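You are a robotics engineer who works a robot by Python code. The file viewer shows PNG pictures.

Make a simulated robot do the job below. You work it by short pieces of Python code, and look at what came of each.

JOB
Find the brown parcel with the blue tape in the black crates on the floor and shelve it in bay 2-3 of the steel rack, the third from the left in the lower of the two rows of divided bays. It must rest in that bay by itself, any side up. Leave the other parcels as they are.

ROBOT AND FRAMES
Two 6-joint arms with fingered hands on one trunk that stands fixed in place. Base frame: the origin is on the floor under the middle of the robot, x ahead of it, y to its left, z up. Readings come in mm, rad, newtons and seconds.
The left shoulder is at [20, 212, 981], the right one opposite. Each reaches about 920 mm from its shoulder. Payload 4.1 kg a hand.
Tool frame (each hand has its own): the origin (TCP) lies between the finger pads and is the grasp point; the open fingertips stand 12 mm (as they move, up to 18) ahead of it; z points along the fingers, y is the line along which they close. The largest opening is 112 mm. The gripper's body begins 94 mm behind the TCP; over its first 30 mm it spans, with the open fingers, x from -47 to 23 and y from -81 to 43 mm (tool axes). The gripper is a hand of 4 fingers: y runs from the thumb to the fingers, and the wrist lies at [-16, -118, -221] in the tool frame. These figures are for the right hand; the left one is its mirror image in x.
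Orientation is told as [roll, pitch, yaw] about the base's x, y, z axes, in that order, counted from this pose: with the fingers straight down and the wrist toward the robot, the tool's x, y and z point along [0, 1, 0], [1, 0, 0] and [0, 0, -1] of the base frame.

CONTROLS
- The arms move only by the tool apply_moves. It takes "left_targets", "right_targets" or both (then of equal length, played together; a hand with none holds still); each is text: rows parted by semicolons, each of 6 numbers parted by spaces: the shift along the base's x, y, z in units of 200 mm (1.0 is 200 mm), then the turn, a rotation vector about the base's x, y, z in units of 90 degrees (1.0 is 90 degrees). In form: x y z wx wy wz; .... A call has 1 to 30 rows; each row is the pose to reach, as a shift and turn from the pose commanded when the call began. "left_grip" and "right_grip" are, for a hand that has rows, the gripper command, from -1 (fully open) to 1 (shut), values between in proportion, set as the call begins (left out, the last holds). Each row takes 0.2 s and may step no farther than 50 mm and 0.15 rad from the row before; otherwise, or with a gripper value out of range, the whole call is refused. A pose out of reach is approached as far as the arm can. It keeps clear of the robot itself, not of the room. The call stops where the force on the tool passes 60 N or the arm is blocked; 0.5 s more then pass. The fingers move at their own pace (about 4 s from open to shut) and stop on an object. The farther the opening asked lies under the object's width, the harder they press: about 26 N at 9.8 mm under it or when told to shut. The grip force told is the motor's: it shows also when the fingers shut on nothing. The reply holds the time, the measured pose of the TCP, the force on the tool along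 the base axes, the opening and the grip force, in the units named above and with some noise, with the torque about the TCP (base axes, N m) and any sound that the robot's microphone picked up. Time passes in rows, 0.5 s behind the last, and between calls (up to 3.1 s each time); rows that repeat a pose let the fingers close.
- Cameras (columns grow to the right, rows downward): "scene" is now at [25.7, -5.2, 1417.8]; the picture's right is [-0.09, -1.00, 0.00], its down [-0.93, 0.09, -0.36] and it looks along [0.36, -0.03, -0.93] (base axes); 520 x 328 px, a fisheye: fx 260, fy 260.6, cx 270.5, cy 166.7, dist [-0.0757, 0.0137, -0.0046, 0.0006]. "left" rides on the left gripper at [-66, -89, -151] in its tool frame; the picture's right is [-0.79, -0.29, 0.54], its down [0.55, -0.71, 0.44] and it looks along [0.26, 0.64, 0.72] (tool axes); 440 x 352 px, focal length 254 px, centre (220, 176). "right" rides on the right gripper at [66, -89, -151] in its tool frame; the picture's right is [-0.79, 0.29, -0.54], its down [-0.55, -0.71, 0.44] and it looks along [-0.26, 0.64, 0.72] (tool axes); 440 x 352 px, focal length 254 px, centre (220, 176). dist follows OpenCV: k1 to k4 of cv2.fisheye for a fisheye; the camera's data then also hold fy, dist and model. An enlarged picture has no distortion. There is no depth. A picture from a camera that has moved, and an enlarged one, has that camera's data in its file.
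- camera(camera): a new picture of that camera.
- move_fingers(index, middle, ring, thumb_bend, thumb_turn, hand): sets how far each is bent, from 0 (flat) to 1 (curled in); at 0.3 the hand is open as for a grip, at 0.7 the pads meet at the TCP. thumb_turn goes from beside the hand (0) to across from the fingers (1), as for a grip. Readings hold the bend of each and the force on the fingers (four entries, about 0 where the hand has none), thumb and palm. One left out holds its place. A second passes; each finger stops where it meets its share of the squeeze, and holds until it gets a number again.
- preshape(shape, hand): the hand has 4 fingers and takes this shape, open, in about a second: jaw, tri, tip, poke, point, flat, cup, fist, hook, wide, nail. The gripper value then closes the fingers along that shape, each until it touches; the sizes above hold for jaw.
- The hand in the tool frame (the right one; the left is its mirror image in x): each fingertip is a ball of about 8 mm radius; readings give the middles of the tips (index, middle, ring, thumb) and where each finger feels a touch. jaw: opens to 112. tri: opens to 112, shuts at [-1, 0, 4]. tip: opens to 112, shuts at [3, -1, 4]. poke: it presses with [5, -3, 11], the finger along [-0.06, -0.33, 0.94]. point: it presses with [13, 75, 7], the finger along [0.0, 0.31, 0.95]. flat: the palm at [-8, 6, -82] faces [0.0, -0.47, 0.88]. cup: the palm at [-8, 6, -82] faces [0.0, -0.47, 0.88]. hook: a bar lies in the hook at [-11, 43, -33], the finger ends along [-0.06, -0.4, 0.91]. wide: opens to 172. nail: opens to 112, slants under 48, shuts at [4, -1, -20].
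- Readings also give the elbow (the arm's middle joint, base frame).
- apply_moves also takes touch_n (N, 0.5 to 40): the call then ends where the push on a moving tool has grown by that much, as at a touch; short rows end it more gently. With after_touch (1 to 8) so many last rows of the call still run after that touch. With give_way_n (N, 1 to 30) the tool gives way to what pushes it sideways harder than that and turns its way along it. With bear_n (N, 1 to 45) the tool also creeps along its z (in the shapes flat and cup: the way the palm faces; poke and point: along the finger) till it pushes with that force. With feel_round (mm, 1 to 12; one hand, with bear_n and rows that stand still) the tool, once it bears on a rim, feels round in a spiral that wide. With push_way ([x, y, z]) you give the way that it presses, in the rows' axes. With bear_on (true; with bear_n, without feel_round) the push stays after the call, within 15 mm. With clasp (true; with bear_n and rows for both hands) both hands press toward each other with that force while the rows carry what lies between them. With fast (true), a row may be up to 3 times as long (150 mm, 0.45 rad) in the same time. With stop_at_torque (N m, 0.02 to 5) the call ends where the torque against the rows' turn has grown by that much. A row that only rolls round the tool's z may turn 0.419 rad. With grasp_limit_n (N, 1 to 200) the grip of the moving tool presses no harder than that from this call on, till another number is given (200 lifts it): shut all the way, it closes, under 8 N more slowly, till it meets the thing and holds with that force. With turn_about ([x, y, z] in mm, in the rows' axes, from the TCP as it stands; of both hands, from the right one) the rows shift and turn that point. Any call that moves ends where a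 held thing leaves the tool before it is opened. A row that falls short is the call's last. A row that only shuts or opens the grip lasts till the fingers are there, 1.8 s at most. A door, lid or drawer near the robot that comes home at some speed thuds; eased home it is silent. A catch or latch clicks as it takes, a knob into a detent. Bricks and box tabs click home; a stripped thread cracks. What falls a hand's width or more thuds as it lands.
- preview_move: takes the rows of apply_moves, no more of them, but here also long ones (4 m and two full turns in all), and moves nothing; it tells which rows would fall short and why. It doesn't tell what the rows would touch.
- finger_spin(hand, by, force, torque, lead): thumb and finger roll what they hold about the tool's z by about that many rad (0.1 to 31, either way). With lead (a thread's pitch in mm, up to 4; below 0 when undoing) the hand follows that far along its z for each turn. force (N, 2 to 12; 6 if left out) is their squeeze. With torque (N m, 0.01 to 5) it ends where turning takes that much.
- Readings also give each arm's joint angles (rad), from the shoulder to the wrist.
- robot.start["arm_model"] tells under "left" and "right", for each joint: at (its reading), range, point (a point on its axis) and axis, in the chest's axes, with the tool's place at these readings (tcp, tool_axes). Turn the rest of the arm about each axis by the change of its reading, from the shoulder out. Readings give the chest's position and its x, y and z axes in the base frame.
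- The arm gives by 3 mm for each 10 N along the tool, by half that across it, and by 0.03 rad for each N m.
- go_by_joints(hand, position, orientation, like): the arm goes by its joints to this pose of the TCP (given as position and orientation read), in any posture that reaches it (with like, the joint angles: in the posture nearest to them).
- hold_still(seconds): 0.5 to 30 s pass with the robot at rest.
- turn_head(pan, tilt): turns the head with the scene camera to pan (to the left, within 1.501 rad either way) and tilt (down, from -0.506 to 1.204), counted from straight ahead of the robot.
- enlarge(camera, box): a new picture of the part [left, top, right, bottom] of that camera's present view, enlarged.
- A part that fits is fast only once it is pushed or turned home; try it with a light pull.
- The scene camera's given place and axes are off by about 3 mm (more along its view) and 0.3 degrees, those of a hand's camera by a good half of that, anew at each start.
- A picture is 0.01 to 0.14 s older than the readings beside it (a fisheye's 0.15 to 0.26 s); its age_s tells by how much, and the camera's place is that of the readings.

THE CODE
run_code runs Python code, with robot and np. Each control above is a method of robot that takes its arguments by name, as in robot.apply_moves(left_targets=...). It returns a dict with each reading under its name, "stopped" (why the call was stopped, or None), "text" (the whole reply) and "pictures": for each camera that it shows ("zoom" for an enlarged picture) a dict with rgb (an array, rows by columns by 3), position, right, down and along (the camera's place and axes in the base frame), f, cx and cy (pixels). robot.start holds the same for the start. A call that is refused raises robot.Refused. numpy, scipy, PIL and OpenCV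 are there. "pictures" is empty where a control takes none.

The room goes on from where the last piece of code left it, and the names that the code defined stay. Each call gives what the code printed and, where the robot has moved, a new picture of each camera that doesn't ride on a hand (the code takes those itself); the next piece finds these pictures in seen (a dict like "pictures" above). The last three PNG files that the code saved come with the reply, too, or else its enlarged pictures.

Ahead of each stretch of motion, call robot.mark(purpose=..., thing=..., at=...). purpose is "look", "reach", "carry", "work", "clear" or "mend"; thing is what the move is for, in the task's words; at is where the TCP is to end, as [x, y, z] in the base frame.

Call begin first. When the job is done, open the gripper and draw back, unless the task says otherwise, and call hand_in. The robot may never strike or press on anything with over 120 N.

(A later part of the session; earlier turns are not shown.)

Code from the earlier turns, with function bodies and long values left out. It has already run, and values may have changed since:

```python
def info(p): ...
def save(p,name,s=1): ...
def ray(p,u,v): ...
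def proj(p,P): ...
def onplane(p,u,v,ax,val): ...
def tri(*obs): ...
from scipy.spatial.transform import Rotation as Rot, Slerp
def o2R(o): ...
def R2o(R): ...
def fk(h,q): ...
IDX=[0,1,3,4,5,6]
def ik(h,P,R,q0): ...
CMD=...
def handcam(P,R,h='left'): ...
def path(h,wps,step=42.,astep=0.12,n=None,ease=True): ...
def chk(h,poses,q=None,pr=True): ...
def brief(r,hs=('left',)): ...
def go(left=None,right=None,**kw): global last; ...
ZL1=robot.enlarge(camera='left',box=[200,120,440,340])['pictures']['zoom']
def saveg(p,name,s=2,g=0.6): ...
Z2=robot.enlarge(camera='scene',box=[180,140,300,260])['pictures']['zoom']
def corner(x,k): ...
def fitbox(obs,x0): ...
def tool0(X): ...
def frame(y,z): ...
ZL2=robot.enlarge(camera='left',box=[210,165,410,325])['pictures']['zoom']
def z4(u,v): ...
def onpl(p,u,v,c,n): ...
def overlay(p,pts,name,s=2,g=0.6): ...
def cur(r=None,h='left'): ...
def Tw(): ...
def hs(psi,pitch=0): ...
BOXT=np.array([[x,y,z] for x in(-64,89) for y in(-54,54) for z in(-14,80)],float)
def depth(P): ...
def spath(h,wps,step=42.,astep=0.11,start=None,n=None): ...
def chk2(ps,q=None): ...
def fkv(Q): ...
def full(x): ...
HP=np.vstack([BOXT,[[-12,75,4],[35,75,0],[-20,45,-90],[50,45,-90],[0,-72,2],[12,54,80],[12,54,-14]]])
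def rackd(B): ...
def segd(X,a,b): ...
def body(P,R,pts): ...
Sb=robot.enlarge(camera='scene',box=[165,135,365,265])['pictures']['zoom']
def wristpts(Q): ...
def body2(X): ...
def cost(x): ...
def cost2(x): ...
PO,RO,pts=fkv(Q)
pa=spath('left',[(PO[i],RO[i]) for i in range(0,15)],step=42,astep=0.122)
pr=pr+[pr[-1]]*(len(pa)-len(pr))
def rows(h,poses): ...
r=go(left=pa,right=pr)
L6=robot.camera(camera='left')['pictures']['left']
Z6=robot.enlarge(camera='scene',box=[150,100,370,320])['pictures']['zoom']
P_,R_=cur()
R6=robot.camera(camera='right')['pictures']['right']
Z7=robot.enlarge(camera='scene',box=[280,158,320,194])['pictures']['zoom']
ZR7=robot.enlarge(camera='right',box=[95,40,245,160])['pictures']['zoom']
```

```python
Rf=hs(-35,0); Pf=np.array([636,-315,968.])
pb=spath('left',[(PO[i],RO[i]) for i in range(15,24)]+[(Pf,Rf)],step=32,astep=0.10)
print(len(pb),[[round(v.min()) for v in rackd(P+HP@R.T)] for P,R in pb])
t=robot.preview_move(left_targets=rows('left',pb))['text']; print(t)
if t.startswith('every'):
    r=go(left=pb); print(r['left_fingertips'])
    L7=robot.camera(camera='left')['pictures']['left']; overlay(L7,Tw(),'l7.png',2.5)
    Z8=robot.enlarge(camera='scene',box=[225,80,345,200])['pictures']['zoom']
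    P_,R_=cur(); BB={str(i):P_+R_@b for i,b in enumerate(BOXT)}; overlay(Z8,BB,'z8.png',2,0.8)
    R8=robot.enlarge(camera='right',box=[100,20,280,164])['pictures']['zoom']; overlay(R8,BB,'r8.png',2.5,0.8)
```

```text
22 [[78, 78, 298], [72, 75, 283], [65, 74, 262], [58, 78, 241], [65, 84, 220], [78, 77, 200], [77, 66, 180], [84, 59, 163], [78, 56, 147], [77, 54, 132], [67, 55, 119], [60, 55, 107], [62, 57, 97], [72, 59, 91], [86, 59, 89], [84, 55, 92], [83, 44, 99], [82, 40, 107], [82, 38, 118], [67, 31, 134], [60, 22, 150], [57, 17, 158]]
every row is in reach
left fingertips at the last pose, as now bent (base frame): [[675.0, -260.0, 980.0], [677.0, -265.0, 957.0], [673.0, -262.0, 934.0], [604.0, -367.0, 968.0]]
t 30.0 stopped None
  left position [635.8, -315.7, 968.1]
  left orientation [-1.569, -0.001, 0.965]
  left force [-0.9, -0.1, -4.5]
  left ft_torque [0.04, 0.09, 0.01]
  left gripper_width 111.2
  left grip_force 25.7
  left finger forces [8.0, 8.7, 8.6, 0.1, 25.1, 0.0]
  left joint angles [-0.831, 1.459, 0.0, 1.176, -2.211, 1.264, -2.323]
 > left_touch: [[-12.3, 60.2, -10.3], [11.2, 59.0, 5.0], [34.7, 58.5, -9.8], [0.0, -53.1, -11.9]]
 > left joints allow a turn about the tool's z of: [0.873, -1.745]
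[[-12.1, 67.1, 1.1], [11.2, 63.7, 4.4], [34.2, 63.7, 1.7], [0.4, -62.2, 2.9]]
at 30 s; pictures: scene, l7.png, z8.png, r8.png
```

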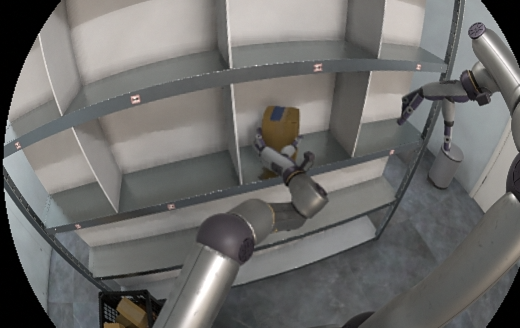

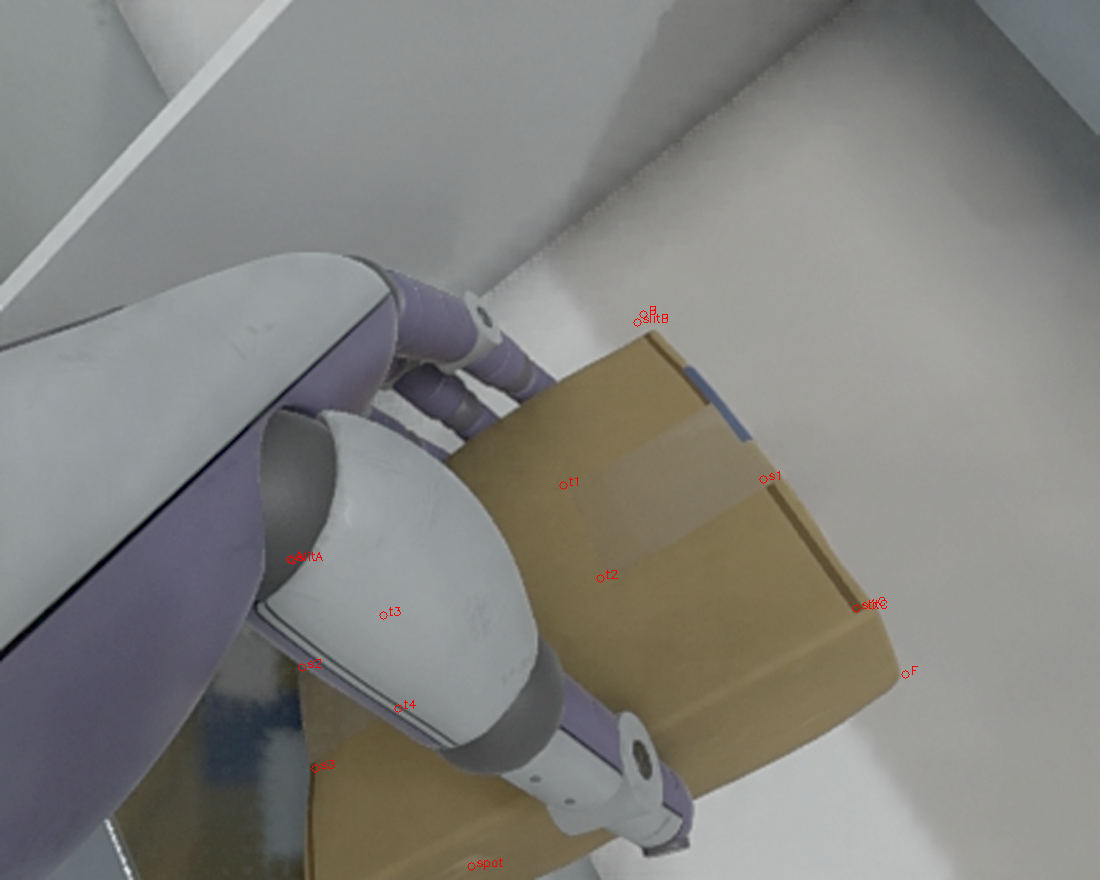

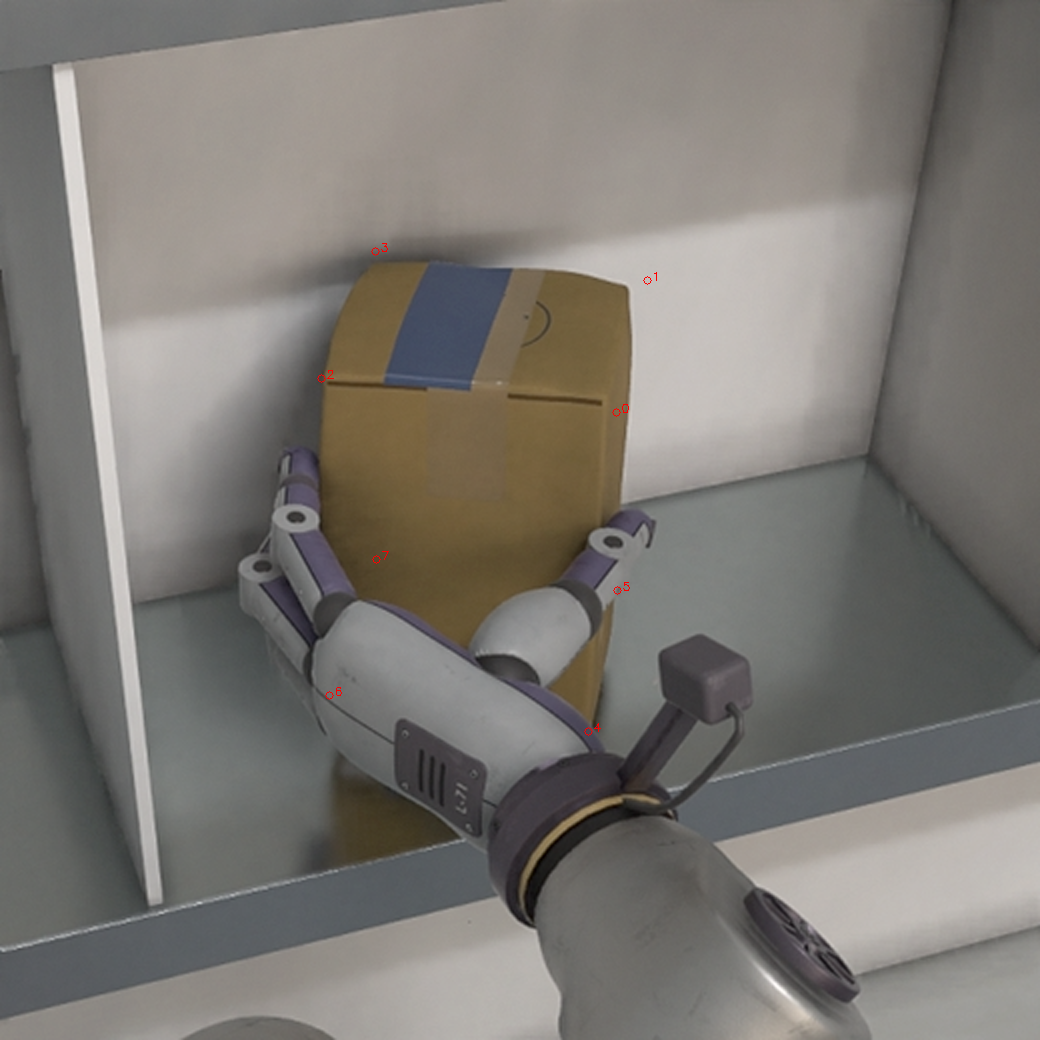

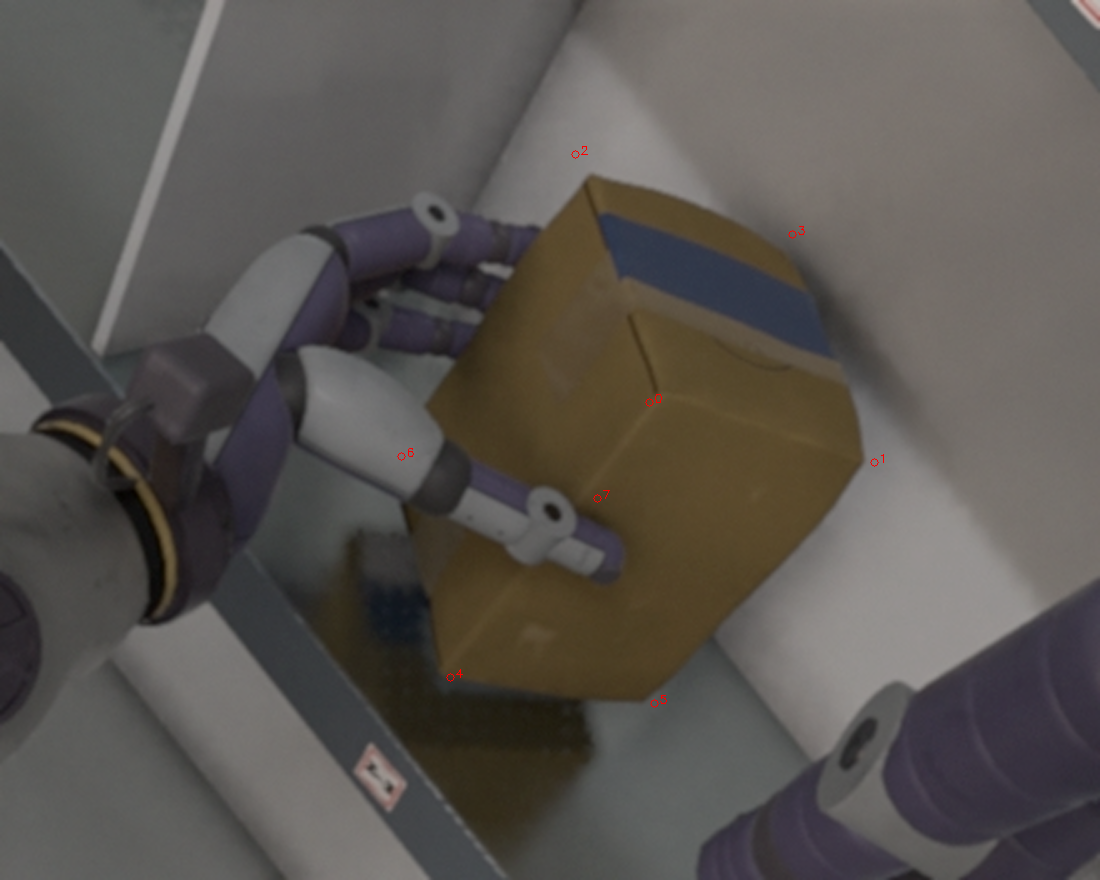

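```python
ps=[(Pf-[0,0,z],Rf) for z in (4,8,11,13,15,17,19,21,23,25,27,29)]
r=go(left=ps,touch_n=3.5)
R9=robot.enlarge(camera='right',box=[100,20,280,164])['pictures']['zoom']; saveg(R9,'r9.png',2.5,0.7)
```

```text
t 32.2 stopped stopped in row 8 (left hand): the force on the tool changed by as much as was asked; the commanded pose now lies on the row's line, as far along as the tool got
  left position [636.6, -315.2, 951.3]
  left orientation [-1.574, -0.002, 0.968]
  left force [1.0, -0.1, -1.7]
  left ft_torque [0.06, -0.1, 0.04]
  left gripper_width 110.8
  left grip_force 25.9
  left finger forces [8.2, 8.5, 8.9, 0.1, 24.6, 0.0]
  left joint angles [-0.824, 1.492, 0.0, 1.161, -2.225, 1.278, -2.304]
 > left_touch: [[-13.0, 59.2, -11.1], [10.9, 59.1, 4.5], [34.2, 58.3, -8.6], [-1.1, -52.5, -11.7]]
 > left joints allow a turn about the tool's z of: [0.873, -1.745]
 > stopped in row 8 (left hand): the force on the tool changed by as much as was asked; the commanded pose now lies on the row's line, as far along as the tool got
at 32 s; pictures: scene, r9.png
```

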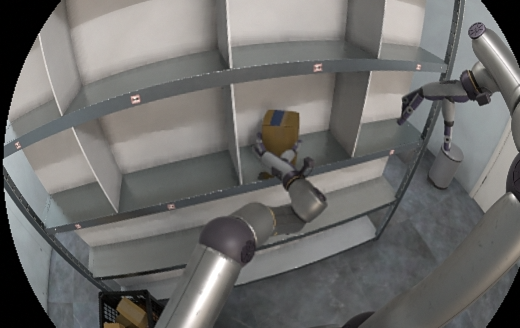

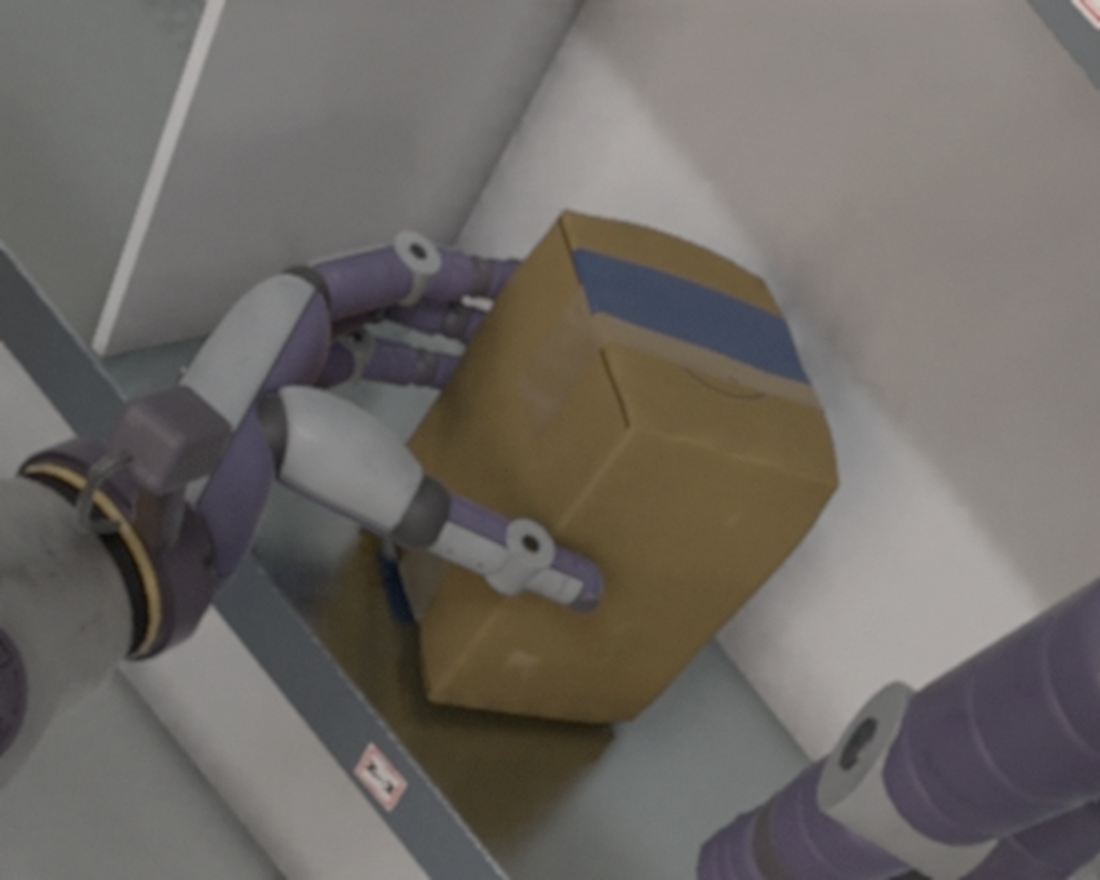

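```python
robot.mark(purpose='clear',thing='the brown parcel with the blue tape',at=[480,-275,985])
P_,R_=CMD['left']
r=go(left=[(P_,R_)],left_grip=-0.62)
print(r['left_fingertips'])
R10=robot.enlarge(camera='right',box=[100,20,280,164])['pictures']['zoom']; saveg(R10,'r10.png',2.5,0.7)
```

```text
t 34.0 stopped None
  left position [637.3, -315.4, 950.4]
  left orientation [-1.574, 0.0, 0.959]
  left force [-0.8, 0.1, 0.0]
  left ft_torque [-0.03, 0.01, 0.01]
  left gripper_width 139.4
  left grip_force 0.0
  left finger forces [0.1, 0.1, 0.1, 0.0, 0.0, 0.1]
  left joint angles [-0.82, 1.487, 0.0, 1.171, -2.236, 1.272, -2.292]
 > left joints allow a turn about the tool's z of: [0.873, -1.745]
[[-13.6, 77.1, -4.5], [11.5, 76.8, -4.2], [36.1, 76.5, -7.8], [0.1, -77.7, -5.9]]
at 34 s; pictures: scene, r10.png
```

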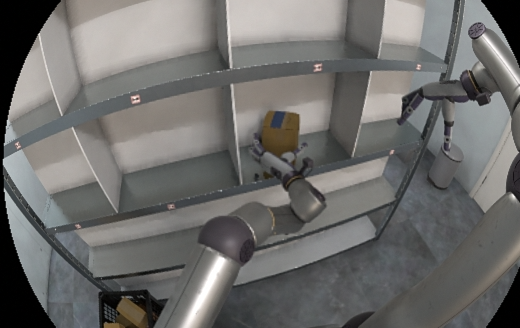

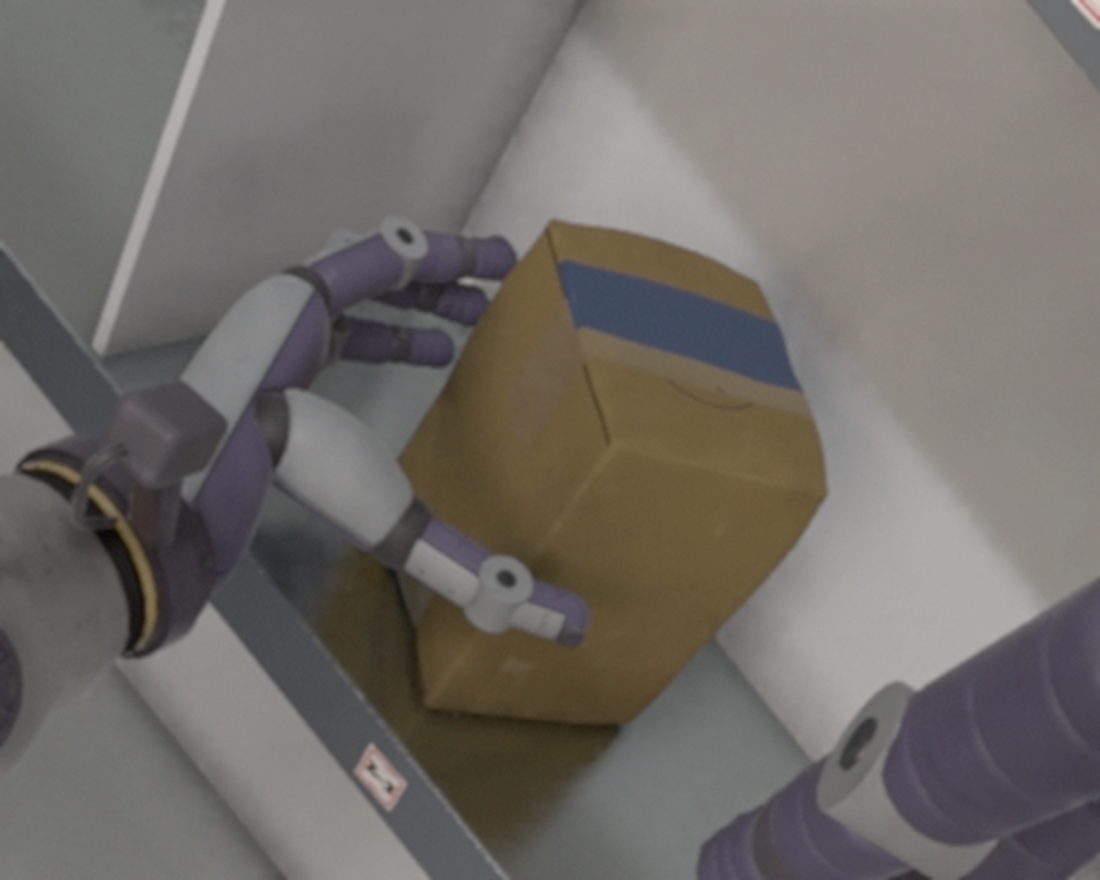

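```python
P_,R_=CMD['left']; zt=R_[:,2]
P1=P_-32*zt+[0,0,3]
ps=[(P_-8*zt,R_),(P_-20*zt+[0,0,1],R_),(P_-36*zt+[0,0,3],R_)]
P1=ps[-1][0]
ps+=[(P1+np.array([-d,0.03*d,0.12*d]),R_) for d in (22,50,80,106,122,128)]
q=chk('left',ps,pr=False); W=wristpts(q[IDX][None]); print(q,body2(W))
t=robot.preview_move(left_targets=rows('left',ps))['text']; print(t)
if t.startswith('every') and body2(W).min()>160:
    robot.mark(purpose='clear',thing='the brown parcel with the blue tape',at=np.round(ps[-1][0]).tolist())
    r=go(left=ps)
    Z11=robot.enlarge(camera='scene',box=[215,60,375,220])['pictures']['zoom']; saveg(Z11,'z11.png',2,0.8)
    R11=robot.enlarge(camera='right',box=[100,20,280,164])['pictures']['zoom']; saveg(R11,'r11.png',2.5,0.7)
    L11=robot.camera(camera='left')['pictures']['left']; saveg(L11,'l11.png',2,0.7)
```

```text
[-1.06477894  1.25476523  0.          1.79392144 -2.0375898   1.54741775
 -2.00308455] [[219.71907196 215.37162441]]
every row is in reach
left fingertips at the last pose, as now bent (base frame): [[519.0, -226.0, 982.0], [519.0, -226.0, 958.0], [516.0, -224.0, 933.0], [429.0, -352.0, 969.0]]
t 36.1 stopped None
  left position [477.9, -290.9, 970.5]
  left orientation [-1.574, 0.0, 0.959]
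  left force [-0.5, 0.4, -0.1]
  left ft_torque [-0.01, 0.0, 0.0]
  left gripper_width 139.3
  left grip_force 0.0
  left finger forces [0.0, 0.0, 0.0, 0.0, 0.0, 0.0]
  left joint angles [-1.061, 1.248, 0.0, 1.805, -2.049, 1.543, -1.997]
 > left joints allow a turn about the tool's z of: [0.873, -1.92]
at 36 s; pictures: scene, z11.png, r11.png, l11.png
```

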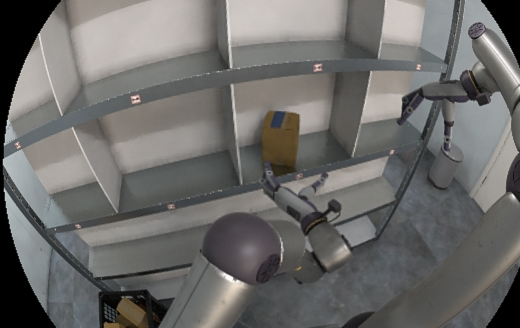

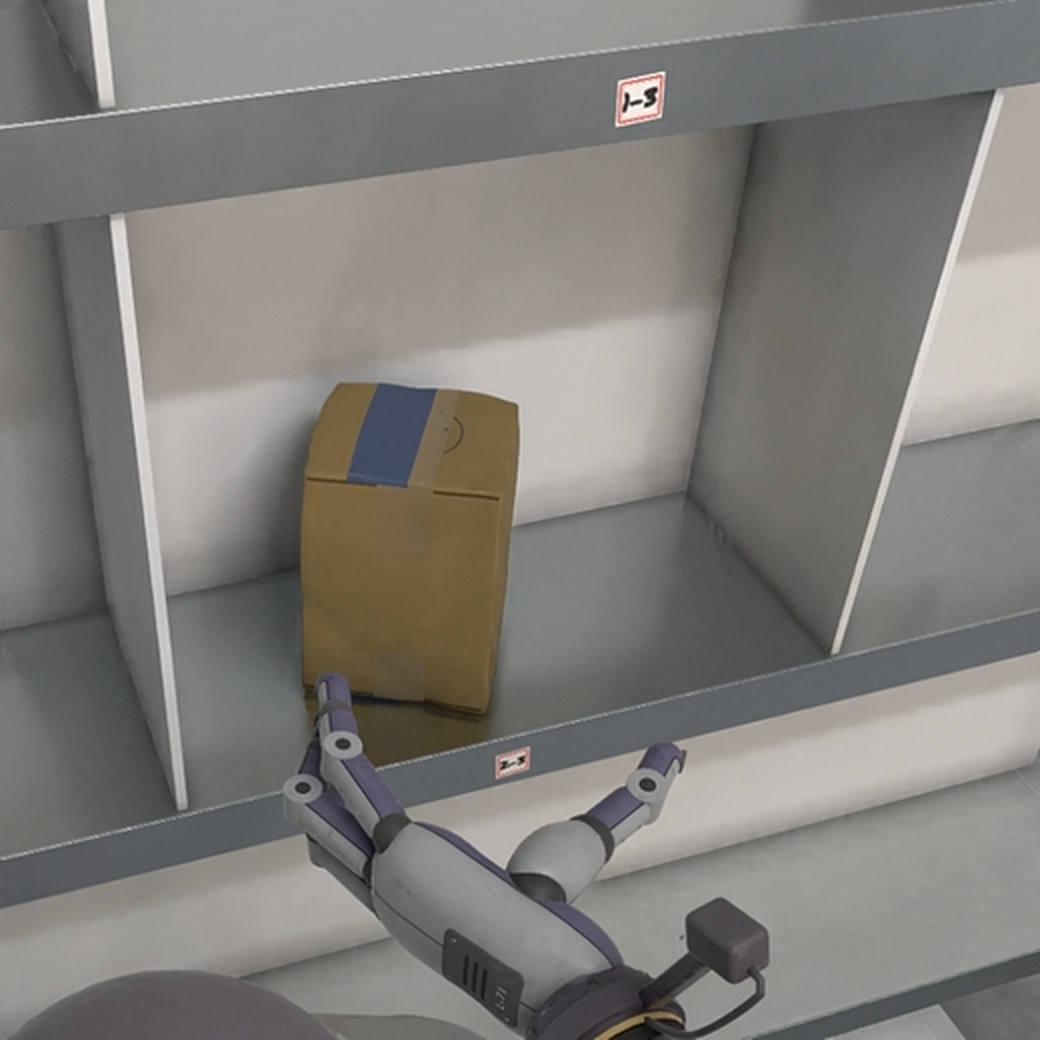

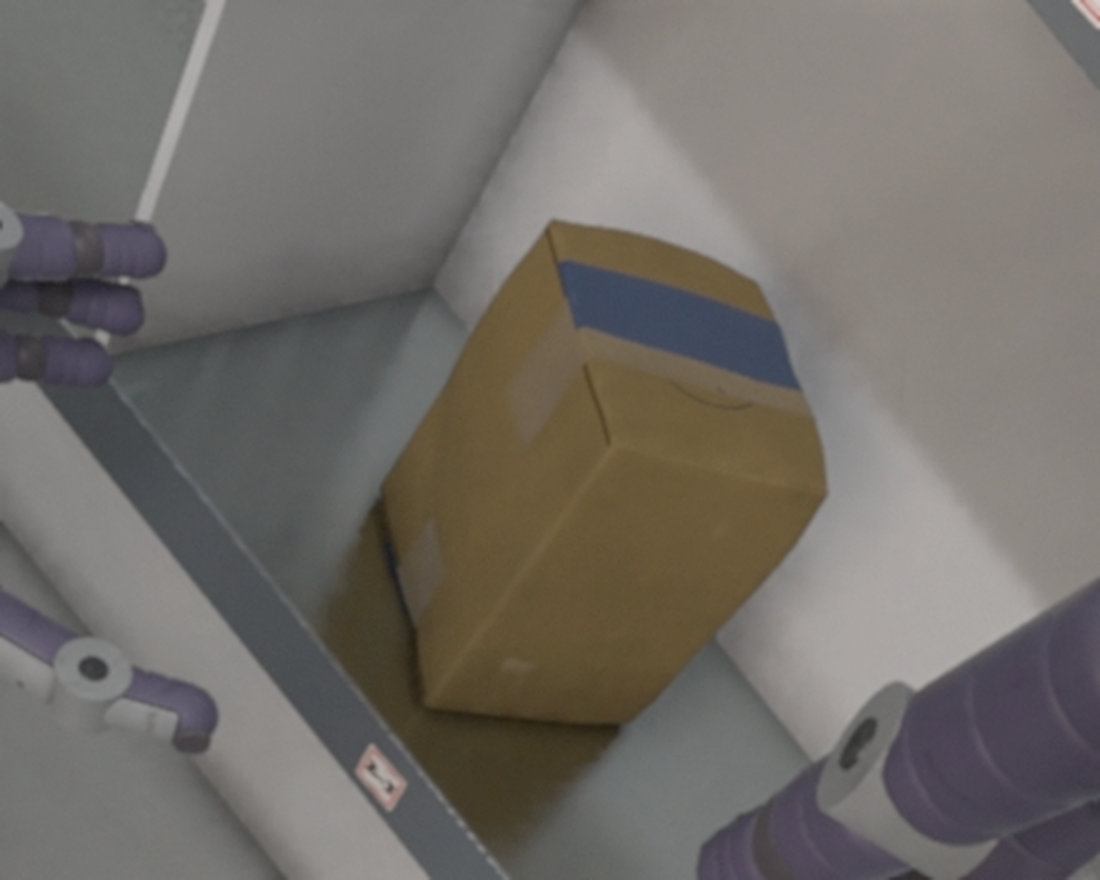

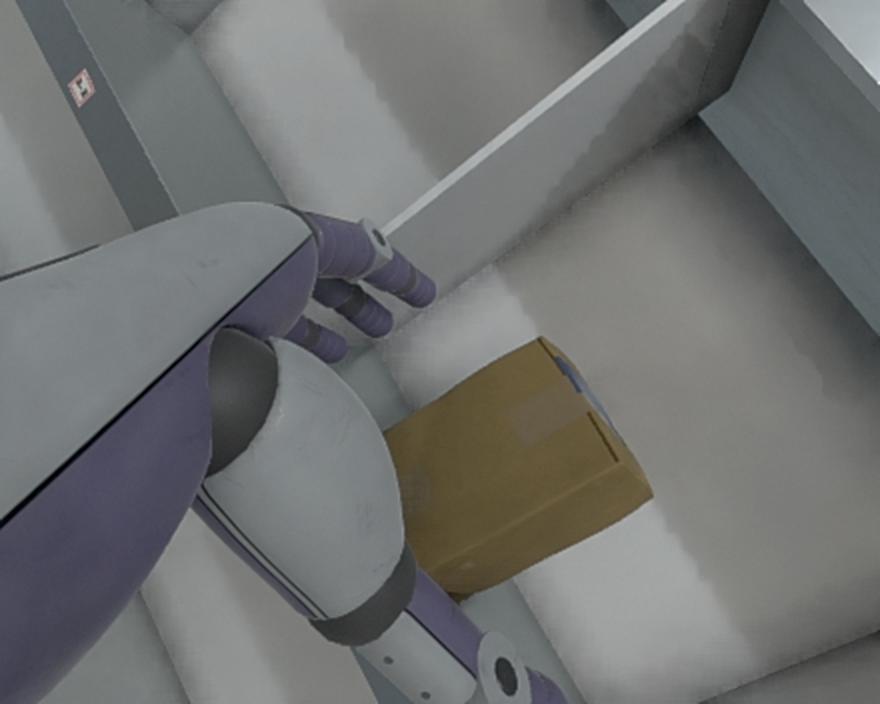

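```python
Xn,e=tri((Z11,487/2,709/2),(R11,426/2.5,708/2.5)); print('nearest bottom corner',Xn,e,'inside front edge by',round(float(depth(Xn))))
N1=dict(a=tri((ZL1,486/2,454/2),(ZL2,929/2.5,763/2.5))[0],b=tri((ZL1,281/2,506/2),(Z2,254/2,440/2))[0],c=tri((ZL1,251/2,379/2),(Z2,356/2,261/2))[0],d=tri((ZL1,423/2,600/2),(Z2,292/2,581/2))[0],e=tri((ZL1,372/2,558/2),(Z2,284/2,518/2))[0],f=np.array([209.4,677.5,343.7]),g=np.array([200.4,586.5,367.8]))
overlay(Sb,N1,'sb.png',2,0.7); overlay(L6,N1,'l6b.png',2.5,0.6)
```

```text
nearest bottom corner [ 591.9 -351.7  861.1] [1.9, 1.9] inside front edge by 23
at 36 s; pictures: sb.png, l6b.png
```

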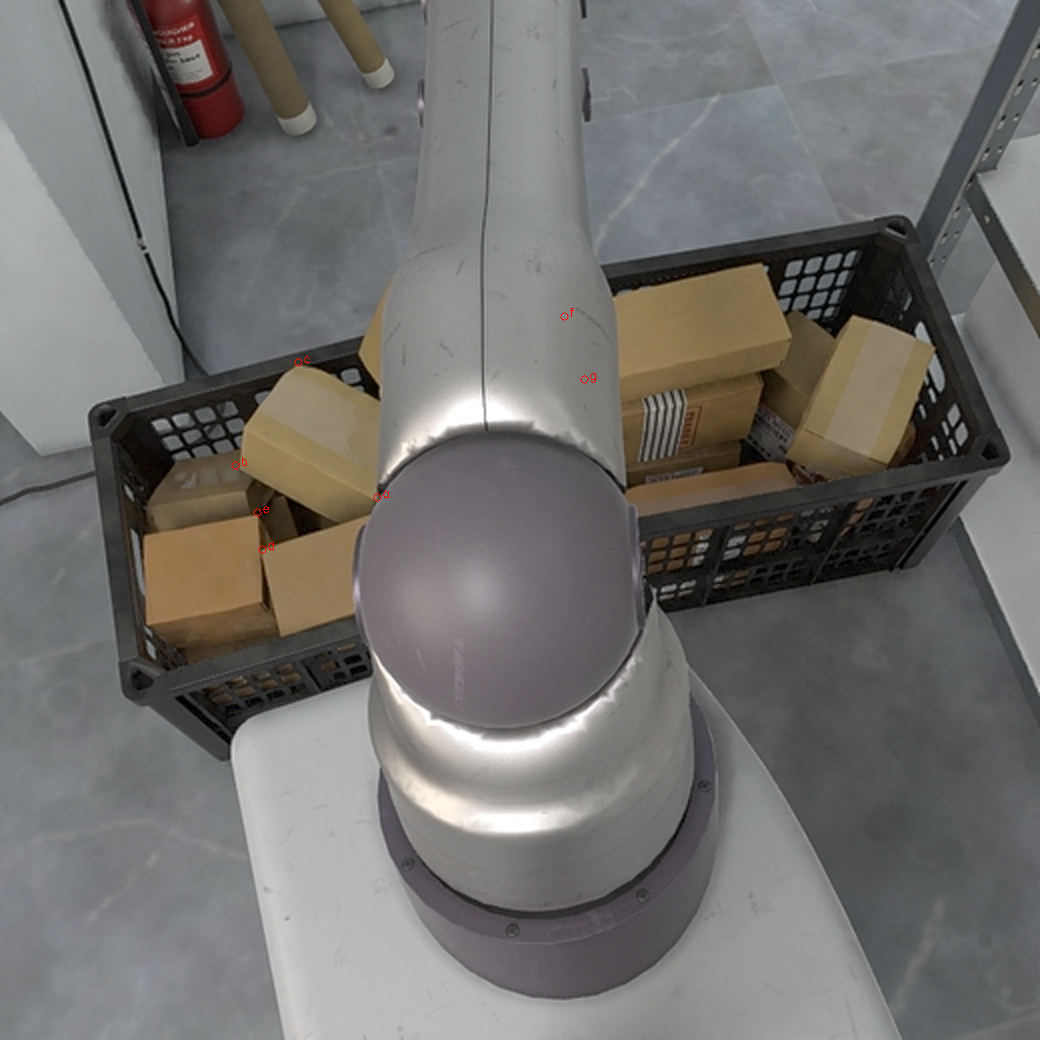

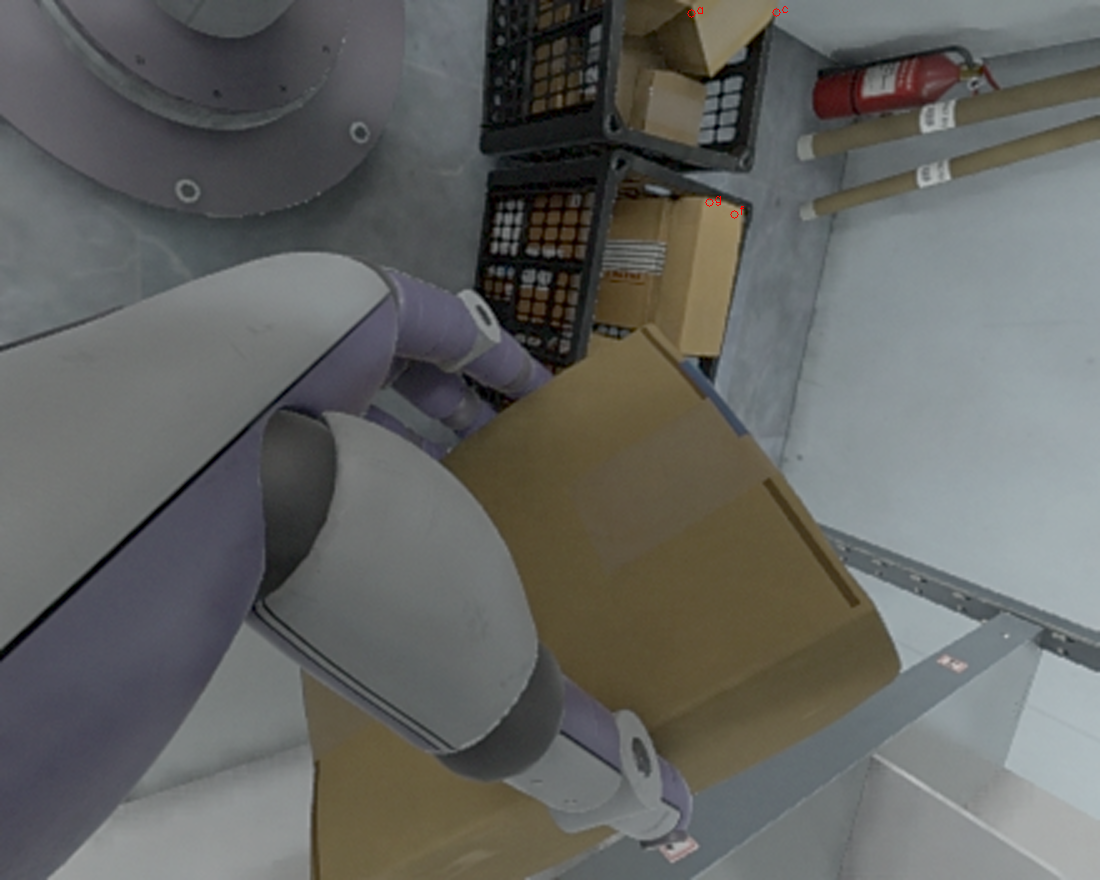

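Request:
hand_in()

```text
Handed in.
```

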